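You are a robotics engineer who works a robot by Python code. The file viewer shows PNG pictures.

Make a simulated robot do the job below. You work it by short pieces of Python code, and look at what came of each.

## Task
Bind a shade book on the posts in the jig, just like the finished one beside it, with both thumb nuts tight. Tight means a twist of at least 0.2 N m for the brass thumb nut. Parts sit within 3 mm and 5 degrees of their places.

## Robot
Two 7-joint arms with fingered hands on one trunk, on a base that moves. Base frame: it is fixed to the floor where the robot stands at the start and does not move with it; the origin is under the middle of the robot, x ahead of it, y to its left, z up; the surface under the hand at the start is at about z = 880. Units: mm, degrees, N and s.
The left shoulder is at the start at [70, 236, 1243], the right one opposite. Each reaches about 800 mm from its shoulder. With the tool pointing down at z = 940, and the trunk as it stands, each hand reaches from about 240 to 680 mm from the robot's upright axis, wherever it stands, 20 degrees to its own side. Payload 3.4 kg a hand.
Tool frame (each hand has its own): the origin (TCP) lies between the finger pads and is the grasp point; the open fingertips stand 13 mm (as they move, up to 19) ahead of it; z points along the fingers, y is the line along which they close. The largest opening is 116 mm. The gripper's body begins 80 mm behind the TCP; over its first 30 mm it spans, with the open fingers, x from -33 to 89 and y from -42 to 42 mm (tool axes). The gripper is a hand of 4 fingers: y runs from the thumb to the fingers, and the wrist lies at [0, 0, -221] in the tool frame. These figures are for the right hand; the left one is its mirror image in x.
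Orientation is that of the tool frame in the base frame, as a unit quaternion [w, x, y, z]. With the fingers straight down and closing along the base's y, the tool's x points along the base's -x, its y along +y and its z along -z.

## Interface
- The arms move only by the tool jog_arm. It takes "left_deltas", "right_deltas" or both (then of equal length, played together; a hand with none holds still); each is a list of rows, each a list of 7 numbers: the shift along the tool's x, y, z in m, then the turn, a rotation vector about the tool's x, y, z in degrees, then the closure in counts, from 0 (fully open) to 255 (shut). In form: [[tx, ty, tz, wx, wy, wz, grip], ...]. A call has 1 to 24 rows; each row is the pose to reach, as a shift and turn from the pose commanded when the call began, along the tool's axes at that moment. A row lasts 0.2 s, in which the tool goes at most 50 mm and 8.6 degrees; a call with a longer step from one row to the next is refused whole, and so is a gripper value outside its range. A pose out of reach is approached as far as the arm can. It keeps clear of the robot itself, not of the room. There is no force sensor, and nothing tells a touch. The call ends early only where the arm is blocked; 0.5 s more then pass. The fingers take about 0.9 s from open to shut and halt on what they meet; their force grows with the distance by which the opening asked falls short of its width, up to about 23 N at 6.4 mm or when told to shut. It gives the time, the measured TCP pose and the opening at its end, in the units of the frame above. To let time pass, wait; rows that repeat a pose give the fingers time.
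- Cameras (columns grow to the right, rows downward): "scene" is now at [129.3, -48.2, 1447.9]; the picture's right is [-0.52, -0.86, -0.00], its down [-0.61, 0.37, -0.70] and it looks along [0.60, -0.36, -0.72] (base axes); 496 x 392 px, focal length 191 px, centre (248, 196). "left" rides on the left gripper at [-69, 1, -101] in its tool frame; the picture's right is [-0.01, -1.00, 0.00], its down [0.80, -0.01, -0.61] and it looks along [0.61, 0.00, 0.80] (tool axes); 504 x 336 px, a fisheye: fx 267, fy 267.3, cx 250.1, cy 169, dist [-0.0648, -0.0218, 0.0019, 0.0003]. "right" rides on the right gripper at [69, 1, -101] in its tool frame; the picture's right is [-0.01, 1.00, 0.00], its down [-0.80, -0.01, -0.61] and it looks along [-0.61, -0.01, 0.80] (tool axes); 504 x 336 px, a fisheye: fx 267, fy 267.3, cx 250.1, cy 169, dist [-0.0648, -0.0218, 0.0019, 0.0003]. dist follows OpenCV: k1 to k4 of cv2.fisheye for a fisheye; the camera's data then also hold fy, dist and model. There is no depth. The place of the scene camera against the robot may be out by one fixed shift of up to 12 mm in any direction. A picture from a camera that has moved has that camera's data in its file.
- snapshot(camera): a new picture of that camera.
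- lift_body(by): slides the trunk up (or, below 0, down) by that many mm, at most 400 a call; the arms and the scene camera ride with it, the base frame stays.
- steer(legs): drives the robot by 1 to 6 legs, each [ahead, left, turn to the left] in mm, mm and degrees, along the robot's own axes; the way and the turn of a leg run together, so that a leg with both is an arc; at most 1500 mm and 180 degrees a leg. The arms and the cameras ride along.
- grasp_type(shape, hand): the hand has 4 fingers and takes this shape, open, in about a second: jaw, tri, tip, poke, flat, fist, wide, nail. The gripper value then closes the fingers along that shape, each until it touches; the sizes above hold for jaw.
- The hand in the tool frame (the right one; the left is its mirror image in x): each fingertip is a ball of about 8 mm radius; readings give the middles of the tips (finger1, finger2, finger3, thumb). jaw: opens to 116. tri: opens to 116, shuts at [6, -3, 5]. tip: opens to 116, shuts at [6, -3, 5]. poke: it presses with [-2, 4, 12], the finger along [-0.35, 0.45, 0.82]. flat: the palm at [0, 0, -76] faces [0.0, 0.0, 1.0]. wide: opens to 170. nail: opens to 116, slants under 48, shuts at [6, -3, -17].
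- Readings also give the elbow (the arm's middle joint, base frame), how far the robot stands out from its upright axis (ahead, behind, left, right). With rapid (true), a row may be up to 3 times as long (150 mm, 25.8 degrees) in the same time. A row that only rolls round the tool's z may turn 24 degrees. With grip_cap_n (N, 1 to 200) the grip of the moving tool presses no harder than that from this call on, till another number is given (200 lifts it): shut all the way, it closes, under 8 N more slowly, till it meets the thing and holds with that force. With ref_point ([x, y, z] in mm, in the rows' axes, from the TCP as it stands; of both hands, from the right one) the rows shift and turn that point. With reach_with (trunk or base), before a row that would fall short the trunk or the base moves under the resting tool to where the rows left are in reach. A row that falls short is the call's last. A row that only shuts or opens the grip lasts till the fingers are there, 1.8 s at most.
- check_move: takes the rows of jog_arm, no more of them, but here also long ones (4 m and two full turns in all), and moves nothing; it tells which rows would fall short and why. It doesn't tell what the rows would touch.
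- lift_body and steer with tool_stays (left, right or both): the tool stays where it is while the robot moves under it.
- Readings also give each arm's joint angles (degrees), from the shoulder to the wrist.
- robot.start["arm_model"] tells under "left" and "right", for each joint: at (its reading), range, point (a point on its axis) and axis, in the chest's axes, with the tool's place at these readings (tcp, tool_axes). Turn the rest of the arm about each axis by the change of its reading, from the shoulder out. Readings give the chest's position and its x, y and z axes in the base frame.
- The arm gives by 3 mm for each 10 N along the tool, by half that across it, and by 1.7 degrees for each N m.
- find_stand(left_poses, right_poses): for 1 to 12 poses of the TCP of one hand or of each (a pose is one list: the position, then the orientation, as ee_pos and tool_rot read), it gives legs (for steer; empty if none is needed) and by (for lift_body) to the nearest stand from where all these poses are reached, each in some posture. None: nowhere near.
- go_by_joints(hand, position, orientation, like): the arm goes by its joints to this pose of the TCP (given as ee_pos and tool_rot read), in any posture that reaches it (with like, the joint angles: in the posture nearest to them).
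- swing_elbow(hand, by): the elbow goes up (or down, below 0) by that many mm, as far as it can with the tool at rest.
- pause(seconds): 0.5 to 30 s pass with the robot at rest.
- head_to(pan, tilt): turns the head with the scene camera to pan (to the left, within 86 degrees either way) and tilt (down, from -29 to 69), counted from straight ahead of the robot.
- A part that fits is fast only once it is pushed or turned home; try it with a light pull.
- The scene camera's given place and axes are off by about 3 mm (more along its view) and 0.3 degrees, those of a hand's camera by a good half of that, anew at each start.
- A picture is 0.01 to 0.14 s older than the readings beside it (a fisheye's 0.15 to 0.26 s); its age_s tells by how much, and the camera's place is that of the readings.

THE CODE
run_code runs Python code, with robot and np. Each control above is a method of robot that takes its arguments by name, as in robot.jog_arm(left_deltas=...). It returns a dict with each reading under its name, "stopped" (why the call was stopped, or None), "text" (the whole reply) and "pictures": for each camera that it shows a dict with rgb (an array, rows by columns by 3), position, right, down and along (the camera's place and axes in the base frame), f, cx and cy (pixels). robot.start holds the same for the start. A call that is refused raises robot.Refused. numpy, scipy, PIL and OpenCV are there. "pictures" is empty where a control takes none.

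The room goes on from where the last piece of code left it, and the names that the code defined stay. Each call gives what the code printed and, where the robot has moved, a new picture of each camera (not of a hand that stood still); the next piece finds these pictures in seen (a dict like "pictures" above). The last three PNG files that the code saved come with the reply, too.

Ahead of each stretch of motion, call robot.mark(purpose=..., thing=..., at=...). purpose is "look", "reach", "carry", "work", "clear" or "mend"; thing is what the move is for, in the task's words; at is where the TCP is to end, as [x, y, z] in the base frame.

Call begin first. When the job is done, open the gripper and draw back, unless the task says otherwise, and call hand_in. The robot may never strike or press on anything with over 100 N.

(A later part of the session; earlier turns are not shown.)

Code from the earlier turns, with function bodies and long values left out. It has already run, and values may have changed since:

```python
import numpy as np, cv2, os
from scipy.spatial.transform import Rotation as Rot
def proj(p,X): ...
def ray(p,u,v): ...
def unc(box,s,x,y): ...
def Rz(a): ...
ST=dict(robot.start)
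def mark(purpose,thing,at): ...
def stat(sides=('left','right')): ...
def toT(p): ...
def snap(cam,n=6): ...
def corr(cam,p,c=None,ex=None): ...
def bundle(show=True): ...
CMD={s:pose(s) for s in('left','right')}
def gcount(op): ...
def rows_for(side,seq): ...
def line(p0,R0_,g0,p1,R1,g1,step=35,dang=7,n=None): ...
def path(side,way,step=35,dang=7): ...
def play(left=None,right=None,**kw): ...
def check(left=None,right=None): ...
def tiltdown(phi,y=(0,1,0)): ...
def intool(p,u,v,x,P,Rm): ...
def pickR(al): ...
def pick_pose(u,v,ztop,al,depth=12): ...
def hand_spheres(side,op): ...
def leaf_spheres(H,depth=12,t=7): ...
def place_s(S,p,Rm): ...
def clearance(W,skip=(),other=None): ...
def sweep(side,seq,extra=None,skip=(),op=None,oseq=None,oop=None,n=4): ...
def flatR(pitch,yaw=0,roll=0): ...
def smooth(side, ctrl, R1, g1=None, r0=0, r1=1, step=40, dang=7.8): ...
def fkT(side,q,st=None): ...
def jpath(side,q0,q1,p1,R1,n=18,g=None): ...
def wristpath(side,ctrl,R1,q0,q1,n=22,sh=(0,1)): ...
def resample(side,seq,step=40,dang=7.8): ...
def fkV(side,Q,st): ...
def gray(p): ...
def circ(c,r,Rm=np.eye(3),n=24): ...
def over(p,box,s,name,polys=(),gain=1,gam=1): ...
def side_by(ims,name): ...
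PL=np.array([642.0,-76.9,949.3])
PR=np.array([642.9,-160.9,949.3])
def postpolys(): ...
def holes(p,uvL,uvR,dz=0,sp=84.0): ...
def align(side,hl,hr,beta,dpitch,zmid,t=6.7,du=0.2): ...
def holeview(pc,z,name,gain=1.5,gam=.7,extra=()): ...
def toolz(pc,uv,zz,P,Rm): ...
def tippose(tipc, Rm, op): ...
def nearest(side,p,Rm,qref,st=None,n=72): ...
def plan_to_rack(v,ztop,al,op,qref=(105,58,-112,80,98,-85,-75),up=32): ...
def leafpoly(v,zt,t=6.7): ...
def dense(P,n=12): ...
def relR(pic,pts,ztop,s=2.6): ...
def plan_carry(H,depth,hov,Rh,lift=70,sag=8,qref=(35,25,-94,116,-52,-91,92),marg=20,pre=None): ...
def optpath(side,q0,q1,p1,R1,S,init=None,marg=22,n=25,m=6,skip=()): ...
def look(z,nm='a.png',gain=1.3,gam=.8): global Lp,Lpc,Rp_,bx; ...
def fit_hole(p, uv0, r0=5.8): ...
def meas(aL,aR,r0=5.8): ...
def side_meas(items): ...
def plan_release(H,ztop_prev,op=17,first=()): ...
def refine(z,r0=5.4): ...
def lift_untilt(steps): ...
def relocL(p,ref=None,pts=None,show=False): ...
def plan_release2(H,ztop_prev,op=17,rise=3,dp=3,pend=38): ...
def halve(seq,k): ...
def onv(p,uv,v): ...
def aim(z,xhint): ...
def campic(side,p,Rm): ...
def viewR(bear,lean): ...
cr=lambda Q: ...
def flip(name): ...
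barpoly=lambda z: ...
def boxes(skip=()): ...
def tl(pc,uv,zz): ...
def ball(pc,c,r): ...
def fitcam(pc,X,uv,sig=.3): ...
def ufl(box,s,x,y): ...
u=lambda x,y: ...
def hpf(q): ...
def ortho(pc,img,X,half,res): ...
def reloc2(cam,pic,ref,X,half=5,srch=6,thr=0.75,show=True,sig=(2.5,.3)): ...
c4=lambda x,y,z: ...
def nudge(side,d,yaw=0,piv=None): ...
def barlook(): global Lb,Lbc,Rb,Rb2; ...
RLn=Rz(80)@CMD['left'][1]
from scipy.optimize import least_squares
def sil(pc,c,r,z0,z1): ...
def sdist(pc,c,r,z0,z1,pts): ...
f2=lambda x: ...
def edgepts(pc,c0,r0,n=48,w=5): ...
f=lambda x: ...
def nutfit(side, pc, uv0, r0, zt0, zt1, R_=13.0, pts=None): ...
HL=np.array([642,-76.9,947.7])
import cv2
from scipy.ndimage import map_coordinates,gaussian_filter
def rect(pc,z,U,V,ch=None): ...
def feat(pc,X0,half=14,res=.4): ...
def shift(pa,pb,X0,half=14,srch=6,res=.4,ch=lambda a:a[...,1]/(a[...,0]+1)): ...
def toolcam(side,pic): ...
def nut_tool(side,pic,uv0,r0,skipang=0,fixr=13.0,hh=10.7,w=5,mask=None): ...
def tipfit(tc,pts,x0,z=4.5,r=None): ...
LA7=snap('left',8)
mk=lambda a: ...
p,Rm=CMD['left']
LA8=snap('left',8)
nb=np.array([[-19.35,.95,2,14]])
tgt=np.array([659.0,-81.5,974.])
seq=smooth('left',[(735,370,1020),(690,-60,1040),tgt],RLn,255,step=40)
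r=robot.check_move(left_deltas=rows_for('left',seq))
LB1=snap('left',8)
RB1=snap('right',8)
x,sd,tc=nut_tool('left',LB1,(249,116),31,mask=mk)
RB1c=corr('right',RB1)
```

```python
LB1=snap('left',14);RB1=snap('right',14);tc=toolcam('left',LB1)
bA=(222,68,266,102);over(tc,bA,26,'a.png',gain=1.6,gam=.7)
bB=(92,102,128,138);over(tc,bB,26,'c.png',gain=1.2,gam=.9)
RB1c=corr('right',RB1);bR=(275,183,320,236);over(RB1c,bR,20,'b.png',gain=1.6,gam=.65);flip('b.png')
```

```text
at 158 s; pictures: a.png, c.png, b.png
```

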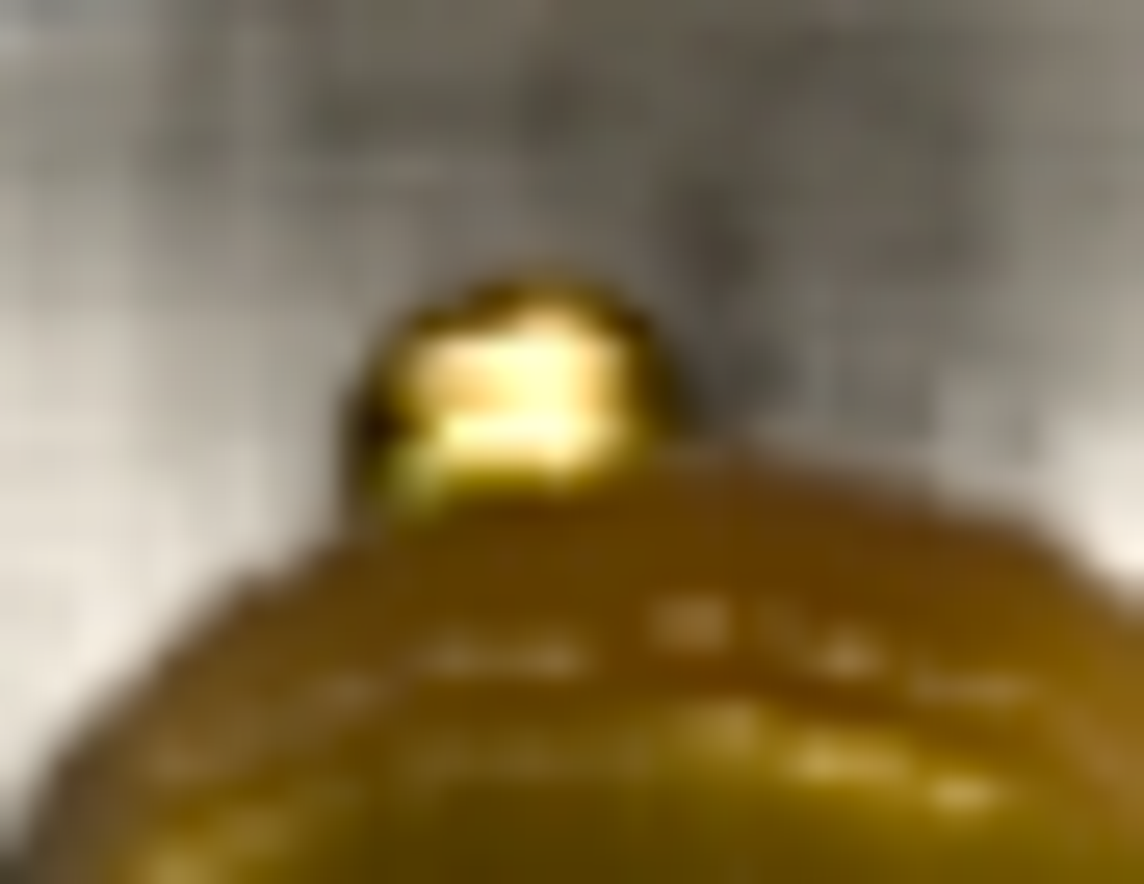

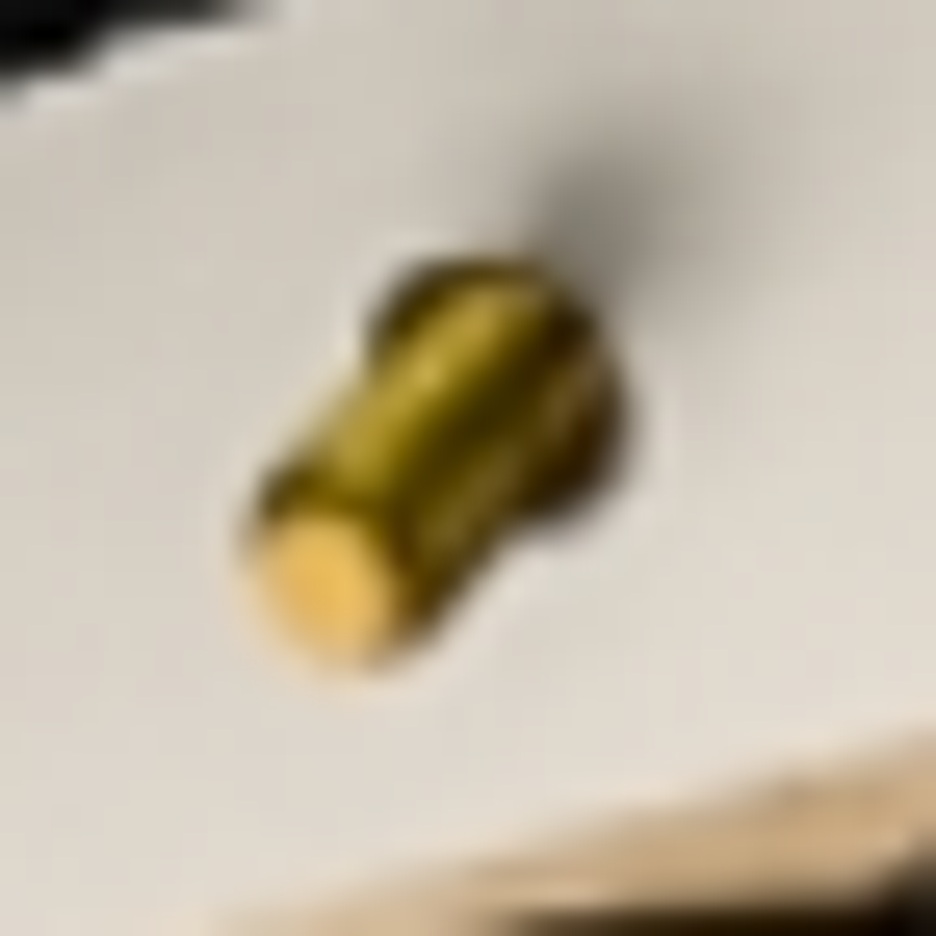

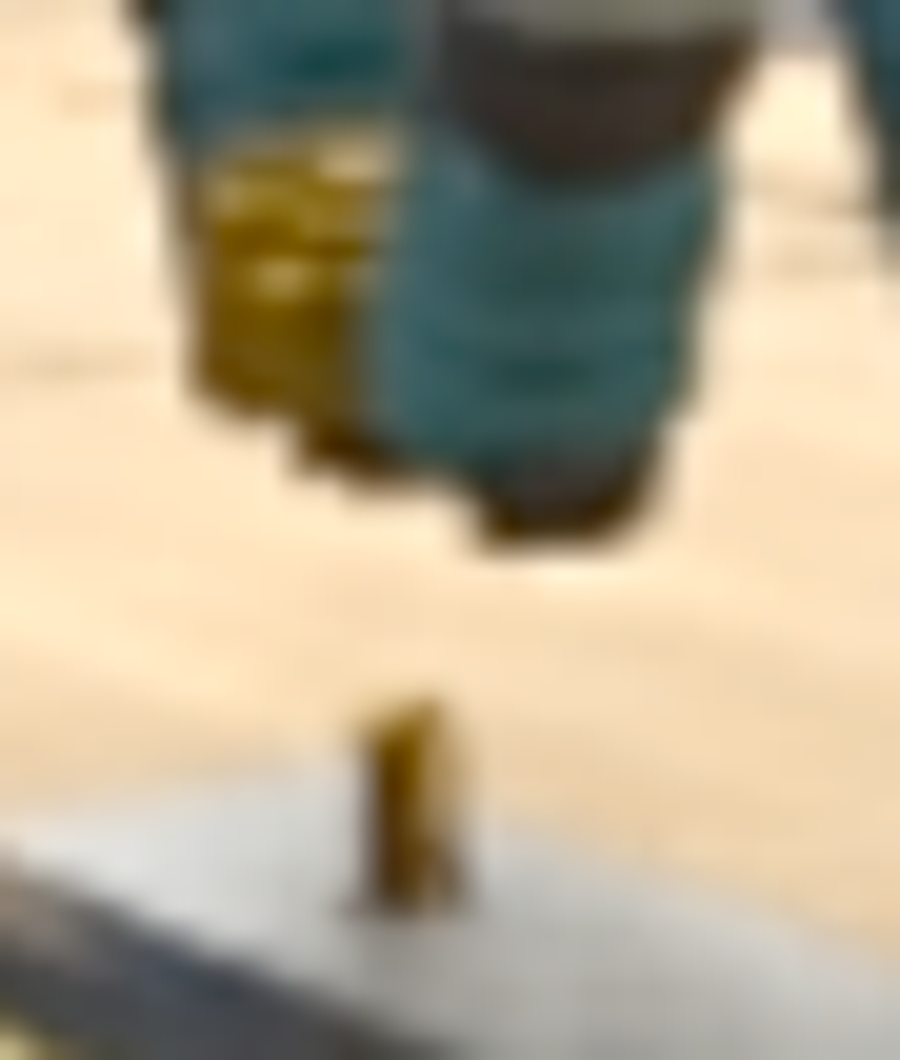

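```python
def tz(tc,uv,z):
    d=ray(tc,*uv);return tc['position']+d*(z-tc['position'][2])/d[2]
for z in(33,35,37,39):
    a=tz(tc,unc(bA,26,522,442),z);b=tz(tc,unc(bB,26,500,395),z);c=tz(tc,unc(bB,26,322,592),z-11.2)
    print(z,a.round(2),b.round(2),c.round(2),np.linalg.norm(a-b).round(2))
# nut fit with the bar-side points only from the wood background
e=edgepts(tc,np.array([247.7,117.]),31.5,w=4)
aa=np.linspace(0,360,48,endpoint=False);m=(aa>25)&(aa<155)
print(sdist(tc,(-19.35,.95),13,-3.33,7.37,e[m]).round(2))
# right camera
def lat(pc,uv,X):
    d=ray(pc,*uv);n=np.array([d[1],-d[0],0]);n/=np.linalg.norm(n);return n,(pc['position']-X)@n
n1,l1=lat(RB1c,ufl(bR,20,415,810),PL);n2,l2=lat(RB1c,ufl(bR,20,187,350),PL);n3,l3=lat(RB1c,ufl(bR,20,290,450),PL)
print(n1.round(3),l1.round(2),l2.round(2),l3.round(2),'nut axis - post',(l2+13-l1).round(2))
def zat(pc,uv,X):
    d=ray(pc,*uv);t=np.linalg.norm((X-pc['position'])[:2])/np.linalg.norm(d[:2]);return (pc['position']+t*d)[2]
print([round(zat(RB1c,ufl(bR,20,*p),PL),1) for p in((415,910),(415,705),(290,462),(190,390),(190,170))],RB1c['position'])
```

```text
33 [-23.4    4.66  33.  ] [-7.17 86.34 33.  ] [-7.87 85.46 21.8 ] 83.27
35 [-22.71   4.72  35.  ] [-6.24 87.62 35.  ] [-6.86 86.84 23.8 ] 84.52
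37 [-22.01   4.78  37.  ] [-5.3 88.9 37. ] [-5.85 88.23 25.8 ] 85.76
39 [-21.32   4.84  39.  ] [-4.37 90.18 39.  ] [-4.84 89.62 27.8 ] 87.01
[-0.02  0.07  0.16  0.35  0.36  0.14  0.23  0.46  0.42  0.66  0.32  0.73  0.62  0.59  0.78  0.65  1.09]
[ 0.89 -0.46  0.  ] -0.77 -11.03 -6.12 nut axis - post 2.75
[np.float64(939.5), np.float64(950.2), np.float64(963.0), np.float64(967.0), np.float64(978.1)] [ 519.33 -309.43 1009.05]
at 158 s; pictures: none, as the robot has not moved
```

```python
TC1=tc
postT1=np.array([-22.9,4.7,34.3])
p,Rm=CMD['left']
play(left=path('left',[(p+[-4.3,-3.05,-4],Rm,255,4),(p+[-4.3,-3.05,-9],Rm,255,5)]))
stat()
def track(tc0,tc1,X,guess,half=6,srch=7):
    # X: tool-frame points seen in tc0 on known planes; returns rigid move of the scene in the tool frame
    g0=cv2.cvtColor(tc0['rgb'].astype(np.float32),cv2.COLOR_RGB2GRAY);g1=cv2.cvtColor(tc1['rgb'].astype(np.float32),cv2.COLOR_RGB2GRAY)
    def app(x,P): return Rot.from_rotvec(np.radians([0,0,x[3]])).apply(P)+x[:3]
    x=np.array(guess,float)
    for it in range(2):
        obs=[]
        for P in X:
            def patch(tc,g,h,f):
                a=np.arange(-h,h+.01,.4);A,Bv=np.meshgrid(a,a,indexing='ij');Q=f(np.c_[P[0]+A.ravel(),P[1]+Bv.ravel(),np.full(A.size,P[2])]);uv=proj(tc,Q)
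                return map_coordinates(g,[uv[:,1],uv[:,0]],order=1).reshape(A.shape).astype(np.float32)
            sr=srch if it==0 else 2
            m=cv2.matchTemplate(patch(tc1,g1,half+sr,lambda Q:app(x,Q)),patch(tc0,g0,half,lambda Q:Q),cv2.TM_CCOEFF_NORMED);i,j=np.unravel_index(m.argmax(),m.shape)
            if m.max()<.8 or not(0<i<m.shape[0]-1 and 0<j<m.shape[1]-1): continue
            sub=lambda a,b,c:.5*(a-c)/(a-2*b+c)
            d=np.array([i+sub(*m[i-1:i+2,j]),j+sub(*m[i,j-1:j+2])])*.4-sr
            obs.append((P,proj(tc1,app(x,np.array([P+[*d,0]])))[0]))
        Ps=np.array([o[0] for o in obs]);uv=np.array([o[1] for o in obs])
        o=least_squares(lambda x:(proj(tc1,app(x,Ps))-uv).ravel(),x,loss='soft_l1',f_scale=.3);x=o.x
    print('track',len(obs),x.round(2),np.std(o.fun).round(2));return lambda P:app(x,np.array(P,float))
XF=[tz(TC1,uv,34.3+4) for uv in((100,80),(115,74),(130,68),(145,63),(160,58),(185,52),(200,47),(215,43),(230,39),(245,37))]
LB2=snap('left',10);TC2=toolcam('left',LB2)
mv=track(TC1,TC2,XF,[3.6,-3.7,-9,0],srch=4);print('post in tool',mv(postT1).round(2))
RB2=snap('right',10);RB2c=corr('right',RB2);over(RB2c,bR,20,'b.png',gain=1.6,gam=.65);flip('b.png')
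```

```text
left err [ 1.3  3.1 -1.8] [-0.11 -0.01 -0.02] open 15.5
t 159.6 stand [ 190.  -100.7   -9.8 1243.5]
left [656.  -81.5 963.2] x [ 0.98 -0.18  0.  ] z [ 0. -0. -1.] open 15.5 q [86.0, 34.4, -95.5, 101.8, -95.0, 83.0, 157.4] elbow [ 560.  210. 1224.]
right [ 590.  -221.   961.6] x [-0.52 -0.66 -0.55] z [ 0.34  0.43 -0.84] open 116.0 q [76.8, 53.7, -95.9, 127.1, 64.2, -49.6, -72.9] elbow [ 362. -577. 1200.]
track 10 [  6.05  -4.11 -10.07   0.  ] 0.02
post in tool [-16.85   0.58  24.23]
at 160 s; pictures: scene, left, b.png
```

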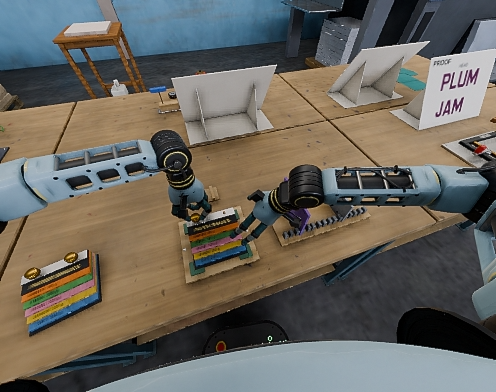

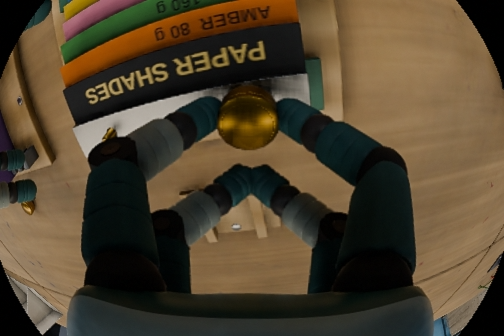

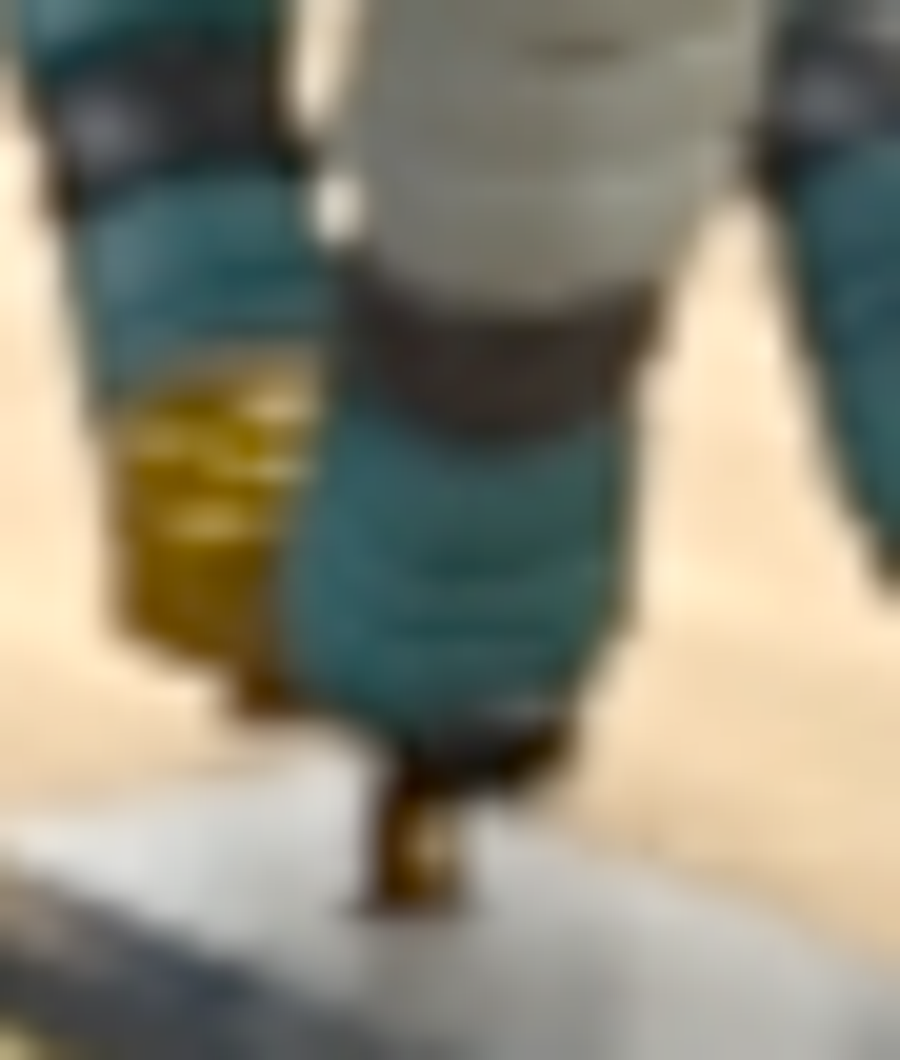

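```python
def lookL(guess,n=10):
    global LB2,TC2,RB2c,postT
    LB2=snap('left',n);TC2=toolcam('left',LB2)
    mv=track(TC1,TC2,XF,guess,srch=4);postT=mv(postT1);print('post in tool',postT.round(2))
    RB2c=corr('right',snap('right',n));over(RB2c,bR,20,'b.png',gain=1.6,gam=.65);flip('b.png')
p,Rm=CMD['left']
play(left=[(p+Rm@np.array([2.2,-0.35,0]),Rm,255)]*2)
stat();lookL([3.6,-3.7,-10,0])
```

```text
left err [ 0.4  3.4 -2.3] [-0.01  0.11 -0.02] open 15.5
t 160.2 stand [ 190.  -100.7   -9.8 1243.5]
left [657.3 -81.2 962.7] x [ 0.98 -0.18 -0.  ] z [-0. -0. -1.] open 15.5 q [86.0, 34.3, -95.4, 101.2, -94.9, 83.0, 156.9] elbow [ 560.  210. 1224.]
right [ 590.  -220.9  961.6] x [-0.52 -0.66 -0.55] z [ 0.33  0.43 -0.84] open 116.0 q [76.8, 53.7, -95.9, 127.1, 64.2, -49.6, -72.9] elbow [ 362. -577. 1200.]
track 10 [ 4.71 -3.41 -9.86  0.02] 0.02
post in tool [-18.19   1.28  24.44]
at 160 s; pictures: scene, b.png
```

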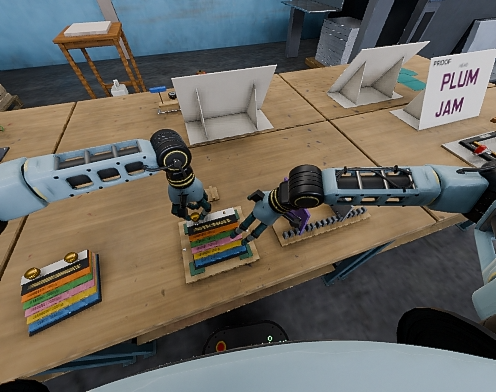

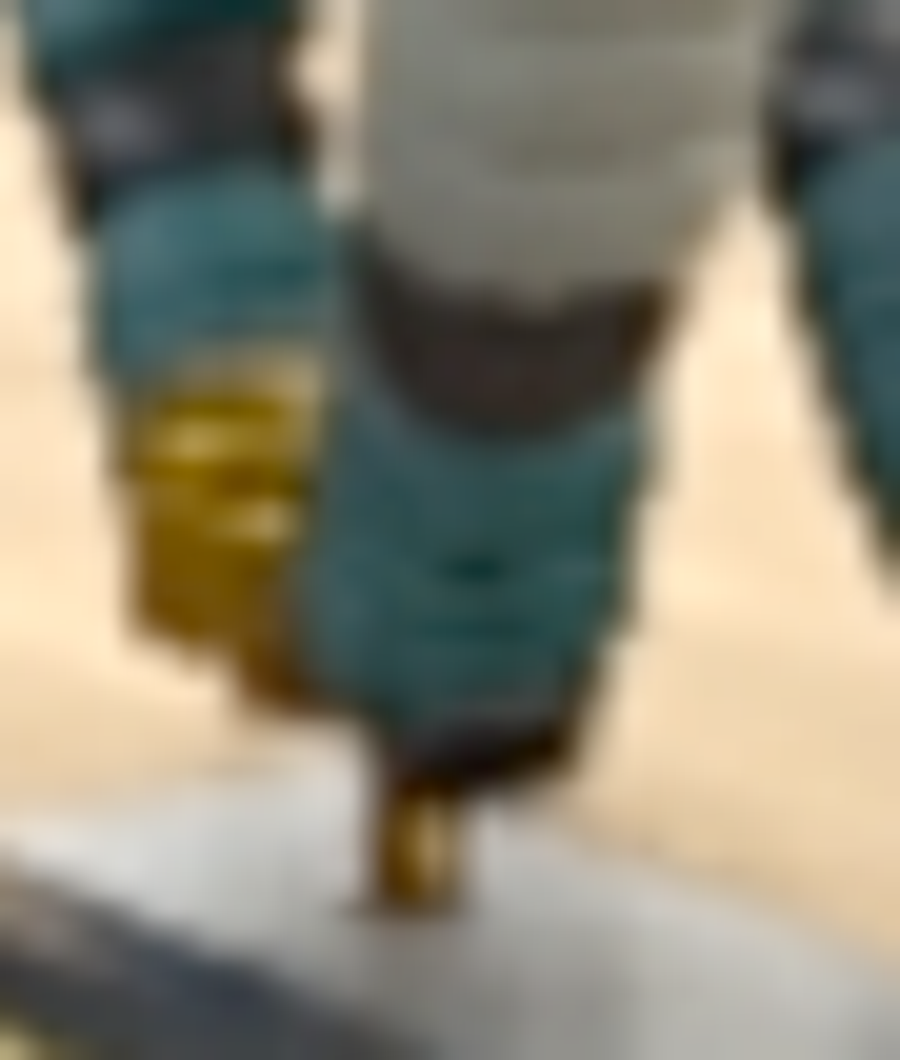

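```python
p,Rm=CMD['left']
p1=p+Rm@np.array([1.35,0.2,0])
play(left=[(p1,Rm,255),(p1+[0,0,-1.5],Rm,255),(p1+[0,0,-3],Rm,255),(p1+[0,0,-4.5],Rm,255)])
stat();print(ST['left_fingertips']);lookL([3.6,-3.7,-13,0])
def nutchk(tc,name='a.png'):
    over(tc,(200,72,296,160),10,name,[(circ([-19.35,.95,z],13),'red') for z in(-3.33,7.37)],gain=1.7,gam=.7)
nutchk(TC2)
```

```text
left err [ 0.6  2.5 -0.1] [-0.11 -0.01 -0.02] open 15.8
t 161.2 stand [ 190.  -100.7   -9.8 1244.8]
left [658.8 -82.5 960.4] x [ 0.98 -0.18  0.  ] z [ 0. -0. -1.] open 15.8 q [85.7, 33.5, -95.4, 100.1, -95.0, 82.9, 156.5] elbow [ 563.  205. 1226.]
right [ 589.6 -220.9  961.7] x [-0.51 -0.66 -0.55] z [ 0.34  0.43 -0.84] open 116.0 q [76.8, 53.7, -96.0, 127.0, 64.2, -49.6, -72.9] elbow [ 362. -577. 1200.]
[[-19.4, 18.4, 4.1], [18.5, 4.6, 3.0], [19.3, -6.0, 3.3], [-19.3, -16.8, 2.9]]
track 10 [  1.34  -5.55 -11.31  -0.02] 0.02
post in tool [-21.56  -0.84  22.99]
at 161 s; pictures: scene, left, b.png, a.png
```

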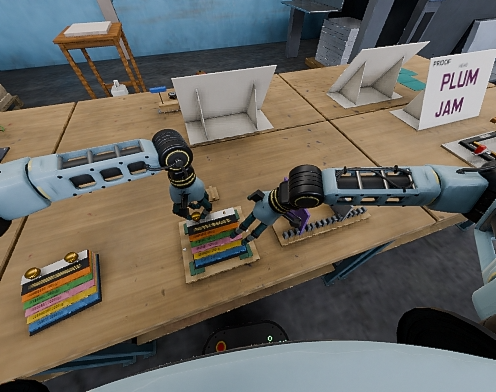

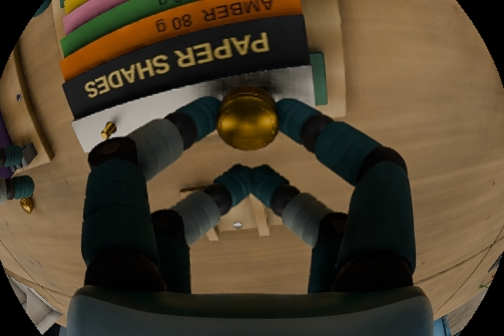

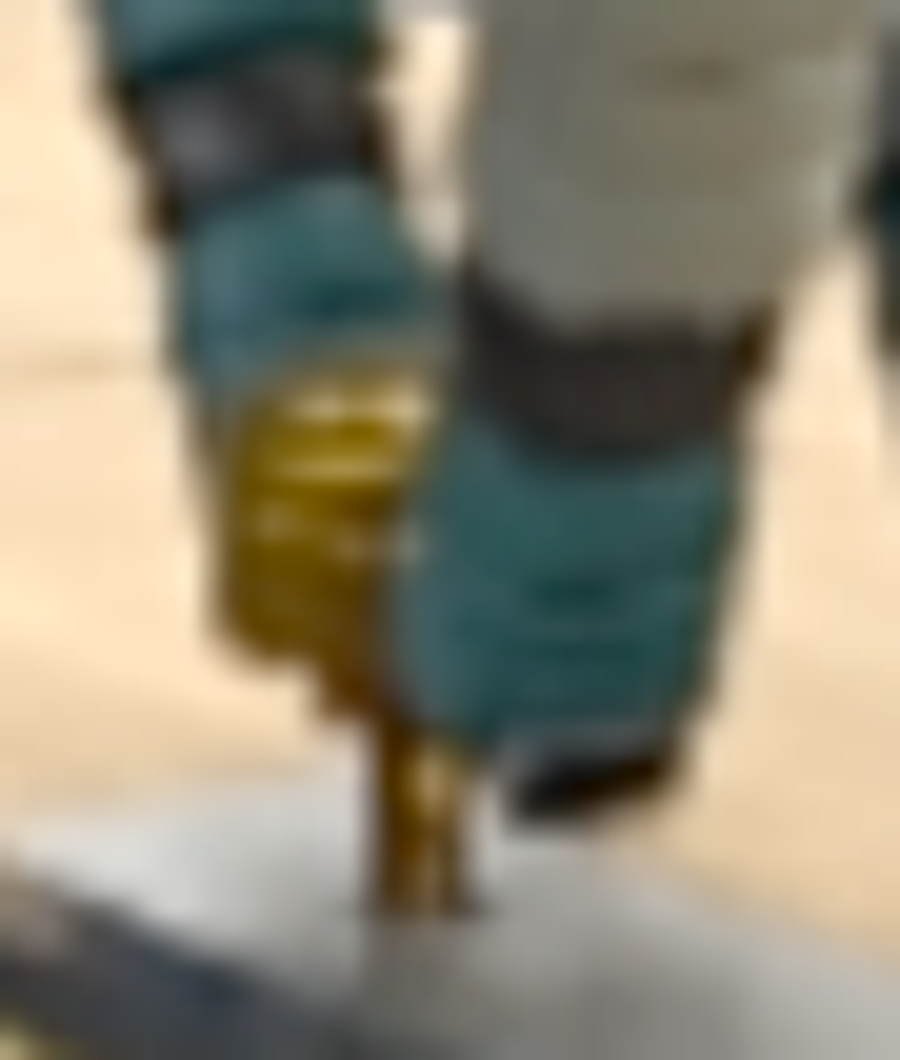

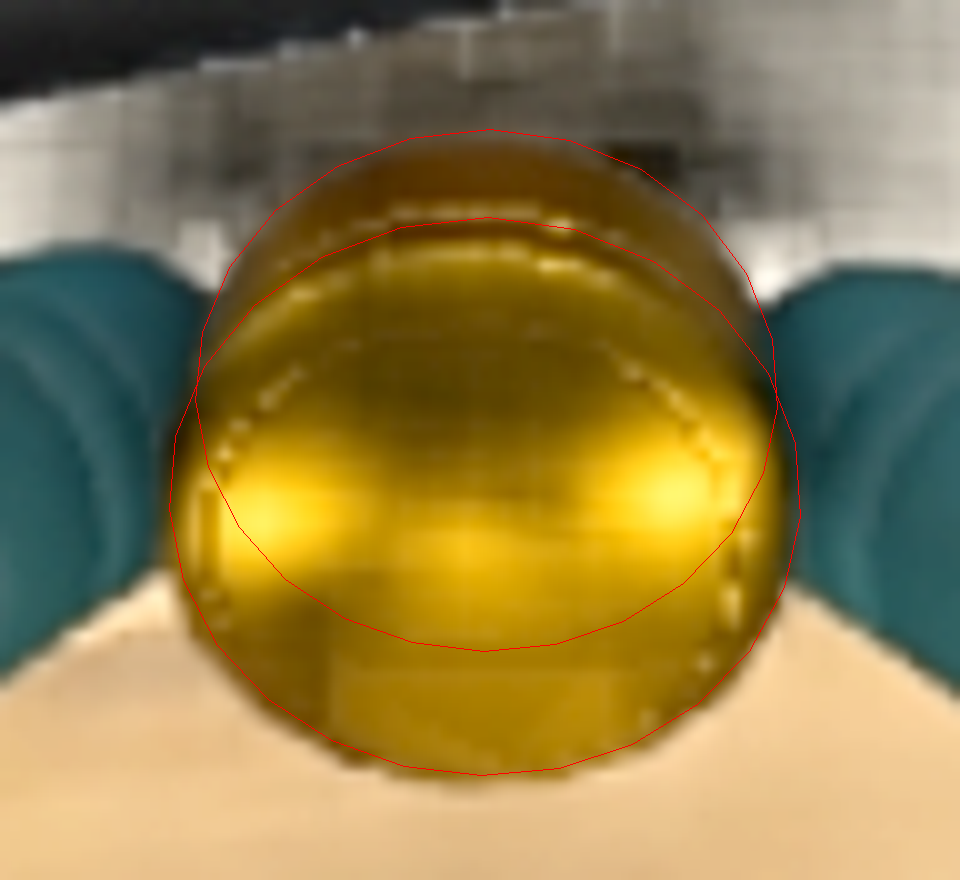

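```python
p,Rm=CMD['left']
play(left=[(p+[0,0,1.5],Rm,255),(p+[0,0,3],Rm,255)])
stat();print(ST['left_fingertips']);lookL([2.6,-4.7,-11,0]);nutchk(TC2)
```

```text
left err [ 2.   1.6 -1.9] [-0.01  0.11 -0.02] open 15.8
t 161.9 stand [ 190.  -100.7   -9.8 1244.4]
left [660.3 -83.4 961.6] x [ 0.98 -0.18 -0.  ] z [-0. -0. -1.] open 15.8 q [85.8, 33.5, -95.4, 100.1, -94.9, 83.0, 156.6] elbow [ 563.  205. 1226.]
right [ 590.1 -220.8  961.5] x [-0.52 -0.66 -0.55] z [ 0.33  0.43 -0.84] open 116.0 q [76.8, 53.7, -95.9, 127.0, 64.2, -49.6, -72.9] elbow [ 362. -577. 1200.]
[[-19.4, 18.4, 4.1], [18.5, 4.6, 3.0], [19.3, -6.0, 3.3], [-19.3, -16.8, 2.9]]
track 10 [  1.15  -5.66 -11.06  -0.05] 0.02
post in tool [-21.75  -0.94  23.24]
at 162 s; pictures: scene, b.png, a.png
```

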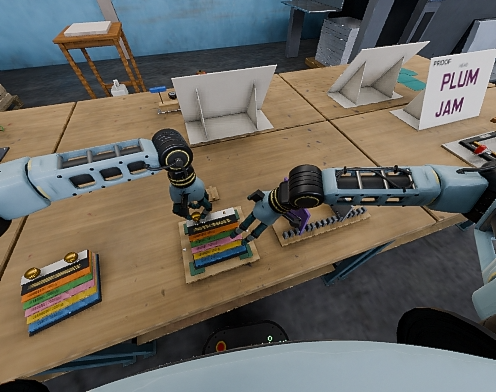

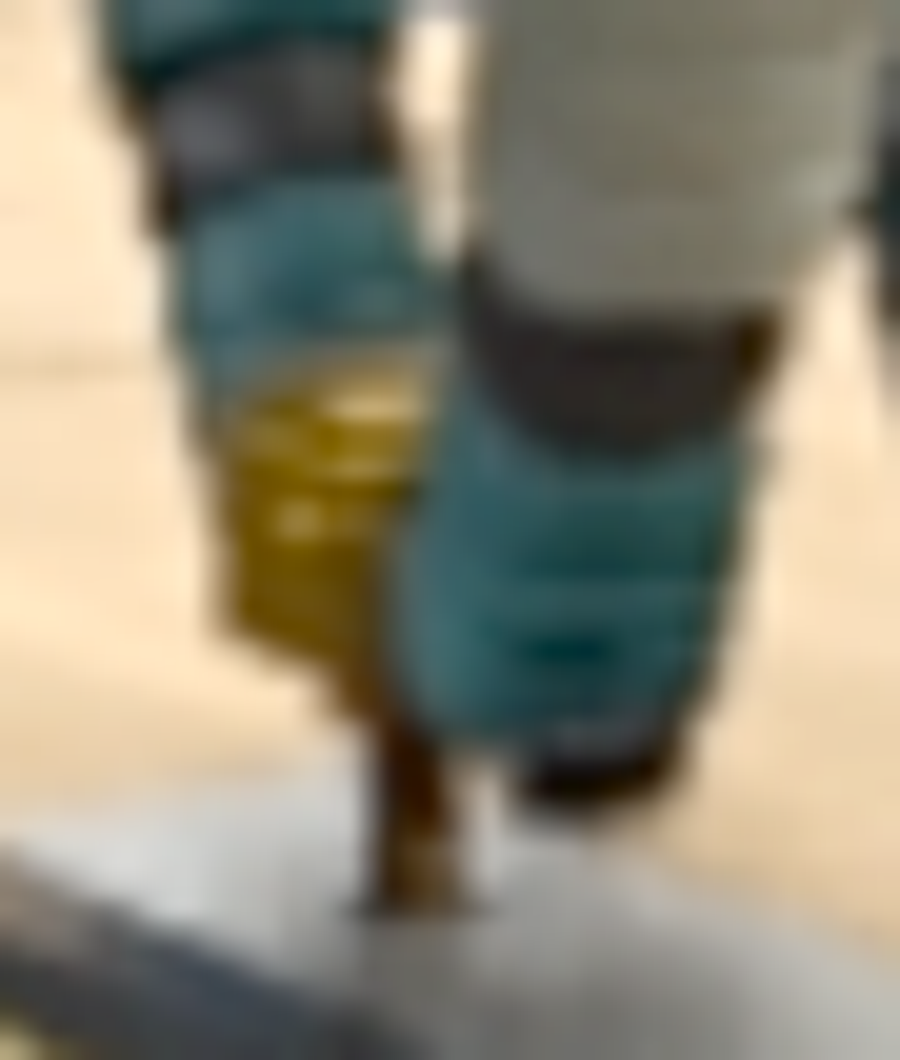

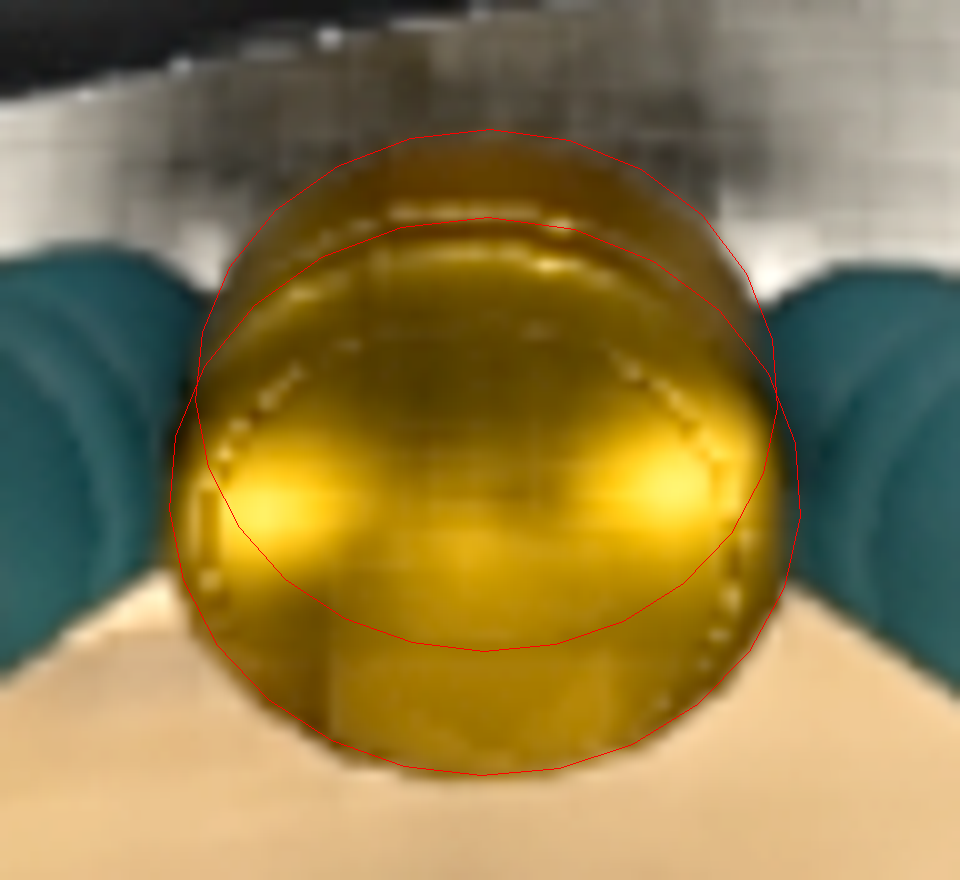

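```python
for q in([85.7,34.8,-93.6,100.9,-94.7,84.6,155.9],[86.0,34.4,-95.5,101.8,-95.0,83.0,157.4],[86.0,34.3,-95.4,101.2,-94.9,83.0,156.9],[85.7,33.5,-95.4,100.1,-95.0,82.9,156.5],[85.8,33.5,-95.4,100.1,-94.9,83.0,156.6]):
    print(np.round(fkT('left',np.array(q))[0],1))
p,Rm=CMD['left']
play(left=[(p+Rm@np.array([-1.9,-1.7,-0.7]),Rm,255)]*2)
stat();lookL([3.6,-3.7,-11,0])
```

```text
[656.6 -75.4 973.8]
[650.1 -78.4 965.4]
[652.8 -78.3 965.7]
[654.9 -81.2 963.4]
[654.9 -81.  964.1]
left err [ 1.6  1.7 -0.2] [-0.11 -0.01  0.1 ] open 15.7
t 162.5 stand [ 190.  -100.7   -9.8 1244.5]
left [658.3 -81.3 964. ] x [ 0.98 -0.18  0.  ] z [ 0. -0. -1.] open 15.7 q [86.0, 34.0, -95.3, 101.0, -94.9, 83.1, 156.9] elbow [ 557.  206. 1226.]
right [ 590.  -220.9  961.7] x [-0.51 -0.66 -0.55] z [ 0.34  0.43 -0.84] open 116.0 q [76.8, 53.7, -95.9, 127.1, 64.2, -49.6, -72.9] elbow [ 362. -577. 1200.]
track 10 [ 2.15 -4.88 -9.65  0.02] 0.01
post in tool [-20.75  -0.19  24.65]
at 163 s; pictures: scene, b.png
```

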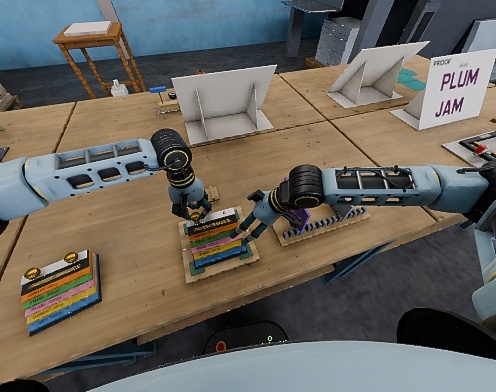

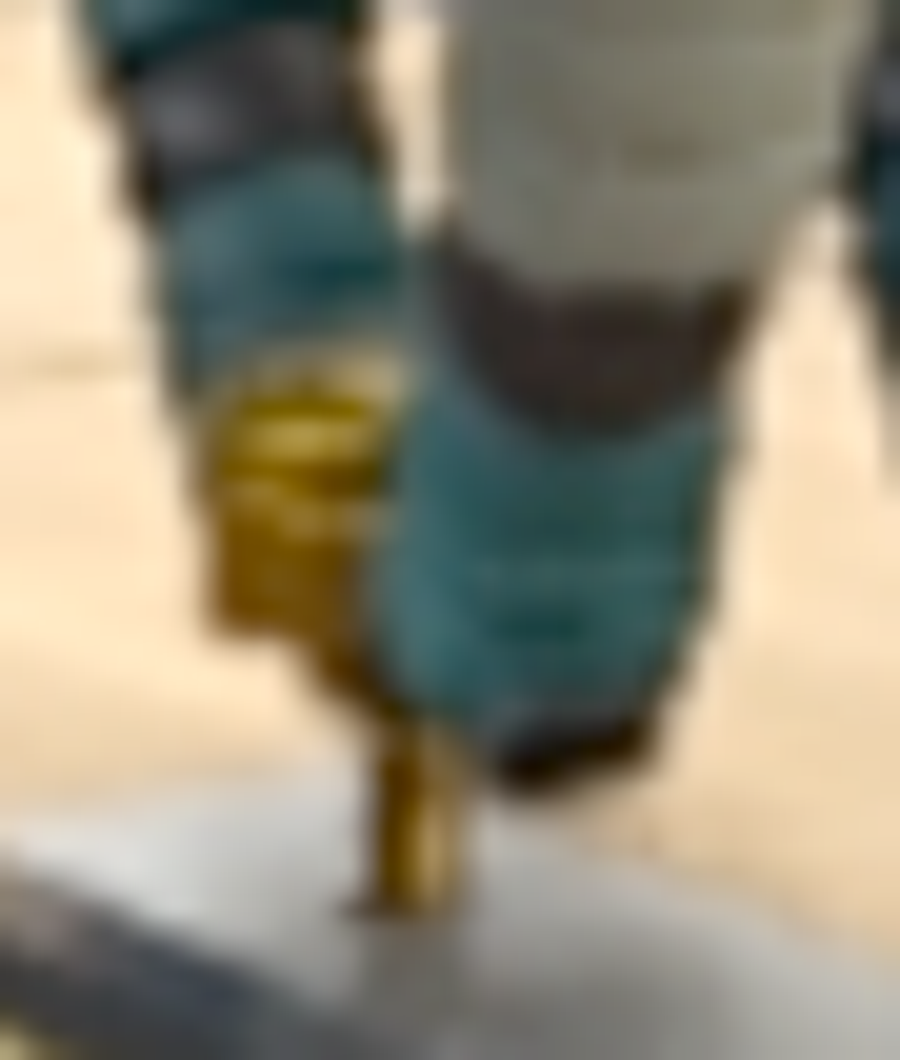

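```python
p,Rm=CMD['left']
p1=p+Rm@np.array([-1.5,-1.4,0])
play(left=[(p1,Rm,255),(p1+[0,0,-1.5],Rm,255),(p1+[0,0,-3.2],Rm,255)])
stat();lookL([3.6,-3.7,-12,0]);nutchk(TC2)
```

```text
left err [ 1.6  1.9 -1.5] [-0.11 -0.01 -0.02] open 15.7
t 163.6 stand [ 190.  -100.7   -9.8 1244.9]
left [657.  -79.5 959.5] x [ 0.98 -0.18  0.  ] z [ 0. -0. -1.] open 15.7 q [85.5, 34.6, -95.6, 101.6, -95.4, 82.7, 157.1] elbow [ 559.  210. 1222.]
right [ 590.1 -221.4  961.5] x [-0.52 -0.66 -0.55] z [ 0.33  0.43 -0.84] open 116.0 q [76.8, 53.7, -95.9, 127.1, 64.2, -49.6, -72.9] elbow [ 362. -577. 1200.]
track 10 [  5.5   -2.71 -12.27  -0.01] 0.02
post in tool [-17.4    2.    22.03]
at 164 s; pictures: scene, left, b.png, a.png
```

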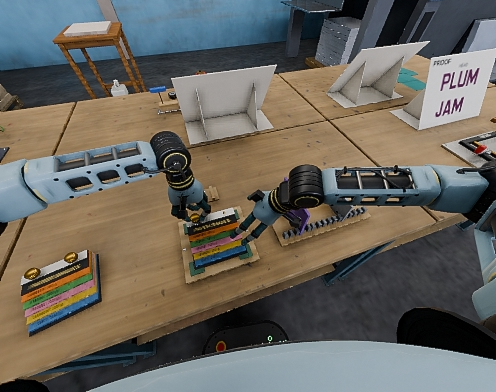

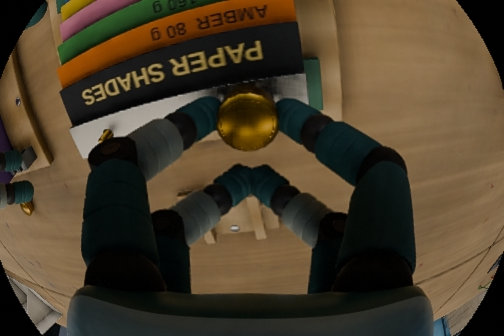

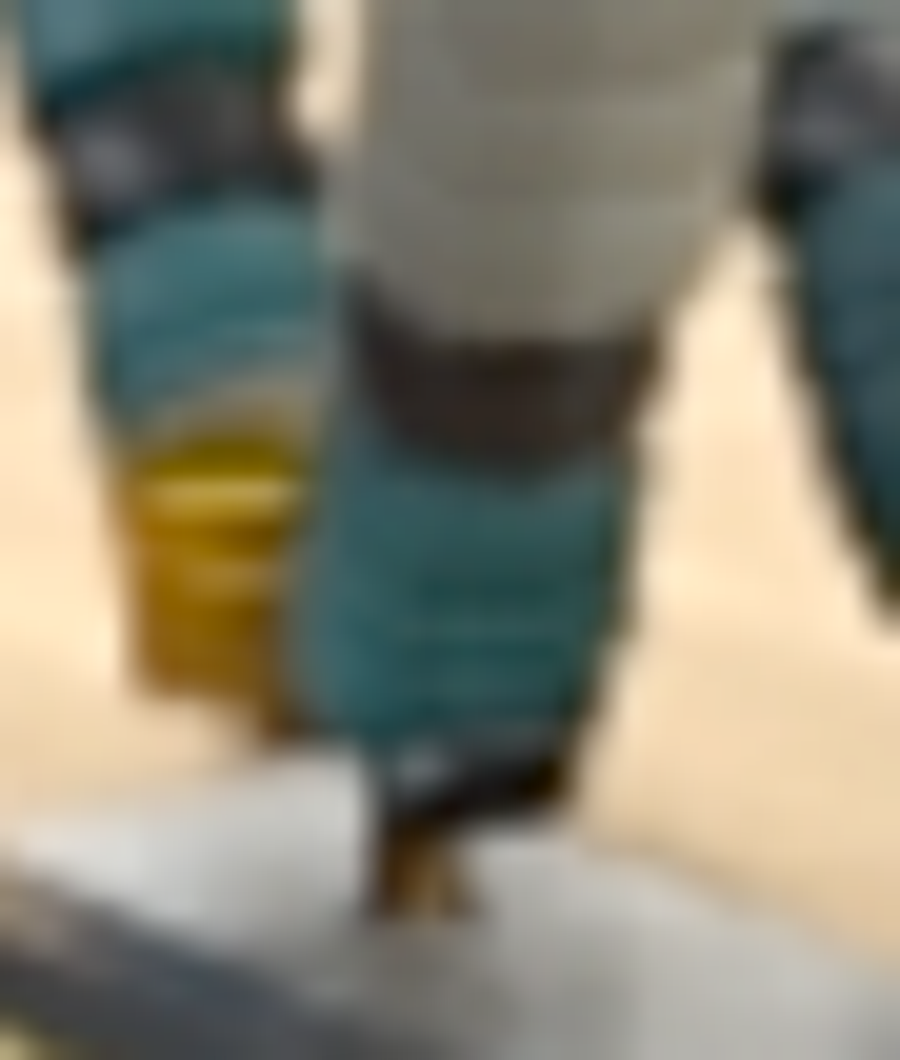

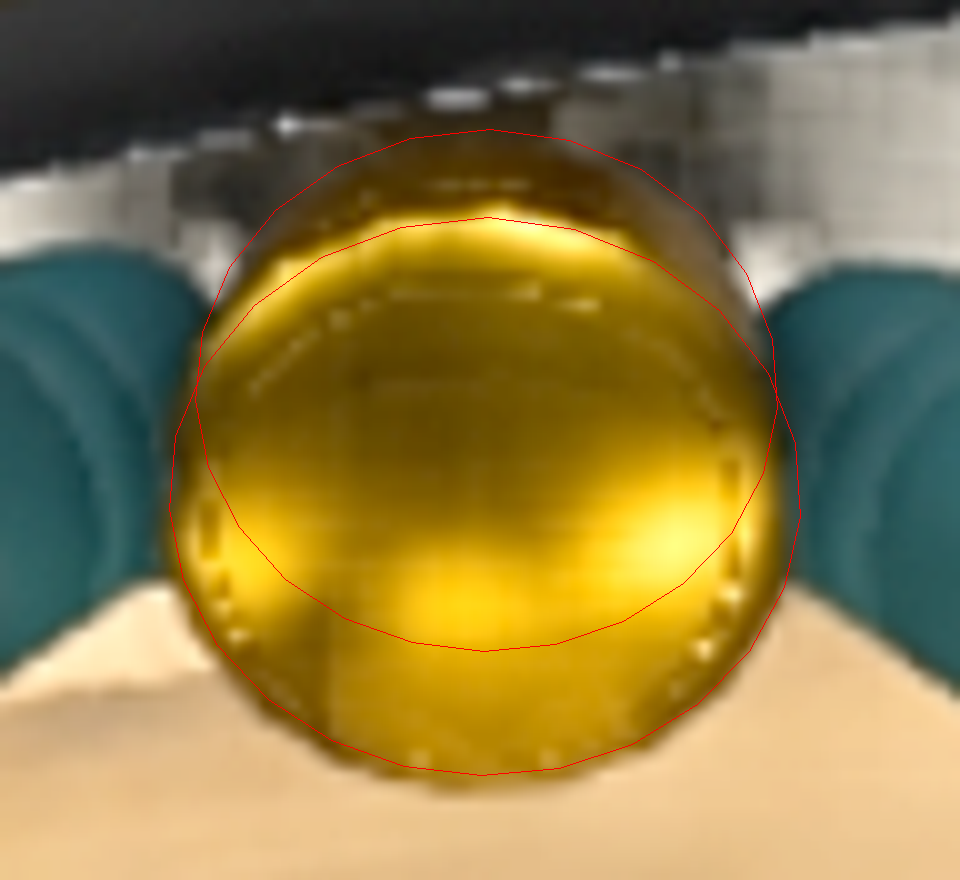

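```python
NT={'left':np.array([-19.3,1.0,0])}
def screw(side,c,R0,a0,a1,z0,z1,g,dang=15):
    # hand turns clockwise (seen from above) from a0 to a1 about the upright axis through c; R0 is the pose at a=0
    n=int(np.ceil(abs(a1-a0)/dang-1e-6));out=[]
    for t in np.arange(1,n+1)/n:
        Rm=Rz(-(a0+(a1-a0)*t))@R0;p=np.r_[c[:2],0]-Rm@NT[side];p[2]=z0+(z1-z0)*t;out.append((p,Rm,g))
    return out
p,Rm=CMD['left'];CL=p+Rm@(NT['left']+[1.5,1.0,0]);print(CL,p)
for d in(22,15,8.5):
    seq=screw('left',CL,RLn,0,min(310,d*24),p[2],p[2]-2,255,d)
    try:
        r=robot.check_move(left_deltas=rows_for('left',seq));print(d,r['text'][:400])
    except robot.Refused as e: print(d,'refused',e)
```

```text
[637.56 -80.17 961.  ] [655.43 -81.38 961.  ]
22 left hand would fall short: row 9, 10, 11, 12, 13, 14, 15 (row 9: joint 6, 7 at its end (1 is at the shoulder); short by 3.0 mm and 151.0 degrees; another posture of the arm reaches the last pose; with reach_with the robot looks for a place from which the rows are in reach)
left fingertips at the last pose, as now bent (base frame): [[572.0, -322.0, 954.0], [603.0, -296.0, 955.0], [600.0, -287.0, 
15 left hand would fall short: row 13, 14, 15, 16, 17, 18, 19, 20, 21 (row 13: joint 6, 7 at its end (1 is at the shoulder); short by 2.0 mm and 145.0 degrees; another posture of the arm reaches the last pose; with reach_with the robot looks for a place from which the rows are in reach)
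left fingertips at the last pose, as now bent (base frame): [[572.0, -322.0, 954.0], [603.0, -296.0, 955.0], [600.0
8.5 left hand would fall short: row 22, 23, 24 (row 22: joint 6, 7 at its end (1 is at the shoulder); short by 2.0 mm and 150.0 degrees; another posture of the arm reaches the last pose; with reach_with the robot looks for a place from which the rows are in reach)
left fingertips at the last pose, as now bent (base frame): [[580.0, -296.0, 954.0], [547.0, -272.0, 955.0], [539.0, -278.0, 955.0], [551.0
at 164 s; pictures: scene
```

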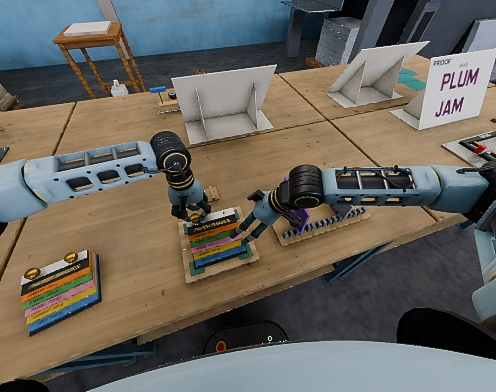

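```python
def rows_for(side,seq):
    p0,R0_=CMD[side];out=[];prev=np.zeros(3)
    for p,Rm,g in seq:
        rv=np.degrees(Rot.from_matrix(R0_.T@Rm).as_rotvec());n=np.linalg.norm(rv)
        if n>1e-6:
            alt=rv/n*(n-360)
            if np.linalg.norm(alt-prev)<np.linalg.norm(rv-prev): rv=alt
        prev=rv;out.append([*map(float,R0_.T@(np.array(p)-p0)/1000),*map(float,rv),float(g)])
    return out
for d in(22,15):
    seq=screw('left',CL,RLn,0,min(310,d*24),p[2],p[2]-2,255,d)
    try:
        r=robot.check_move(left_deltas=rows_for('left',seq));print(d,r['text'][:300])
    except robot.Refused as e: print(d,'refused',e)
sweep('left',seq,op=20,n=6)
```

```text
22 every row is in reach
left fingertips at the last pose, as now bent (base frame): [[572.0, -322.0, 954.0], [603.0, -296.0, 955.0], [600.0, -287.0, 955.0], [561.0, -288.0, 955.0]]
15 every row is in reach
left fingertips at the last pose, as now bent (base frame): [[572.0, -322.0, 954.0], [603.0, -296.0, 955.0], [600.0, -287.0, 955.0], [561.0, -288.0, 955.0]]
clear: [('pL', (0.3, 14)), ('st5', (13.0, 20)), ('st4', (18.1, 20)), ('st3', (24.6, 20)), ('pR', (27.1, 7)), ('st2', (31.2, 20))]
at 164 s; pictures: scene
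```

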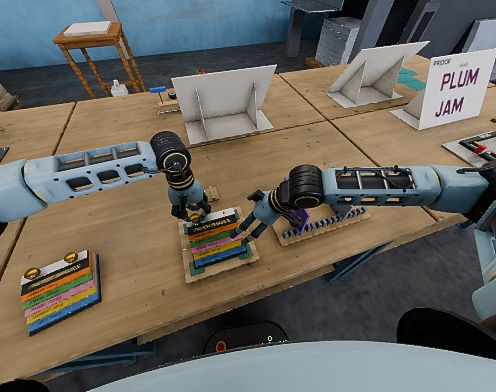

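```python
mark('work','brass thumb nut',np.r_[CL[:2],960])
z0=CMD['left'][0][2]
try:
    play(left=screw('left',CL,RLn,0,80,z0,z0-1.5,255,14))
except robot.Refused as e:
    print(e);play(left=screw('left',CL,RLn,0,80,z0,z0-1.5,255,8.4))
stat();print(ST['left_fingertips'])
def lookL2(a,dz,n=10,X=None):
    global LB2,TC2,RB2c,postT
    LB2=snap('left',n);TC2=toolcam('left',LB2)
    # scene turns the other way about the post in the tool frame
    R_=Rot.from_rotvec(np.radians([0,0,-a]));t=np.array([-19.3,1.0,34.3+dz])-R_.apply(postT1)
    try:
        mv=track(TC1,TC2,XF if X is None else X,[*t,-a],srch=5);postT=mv(postT1);print('post in tool',postT.round(2))
    except Exception as e: print('track failed',e)
    RB2c=corr('right',snap('right',n));over(RB2c,bR,20,'b.png',gain=1.6,gam=.65);flip('b.png');nutchk(TC2)
lookL2(80,-13)
```

```text
row 1 steps farther than a row can; nothing moved
left err [1.8 2.5 0.2] [ 0.09 -0.06  0.23] open 14.6
t 166.1 stand [ 190.  -100.7   -9.8 1244.3]
left [640.2 -97.  959.7] x [-0. -1. -0.] z [ 0.  0. -1.] open 14.6 q [86.9, 31.7, -97.5, 102.9, -94.8, 81.8, 81.6] elbow [ 563.  196. 1228.]
right [ 589.9 -220.8  961.6] x [-0.51 -0.66 -0.55] z [ 0.34  0.43 -0.84] open 116.0 q [76.8, 53.7, -96.0, 127.0, 64.2, -49.6, -72.9] elbow [ 362. -577. 1202.]
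[[-19.0, 16.3, 3.0], [18.5, 4.6, 3.0], [19.3, -6.0, 3.3], [-19.4, -17.7, 4.1]]
track 3 [-20.68 -23.35 -14.65 -79.28] 0.04
post in tool [-20.32   0.03  19.65]
at 166 s; pictures: scene, left, b.png, a.png
```

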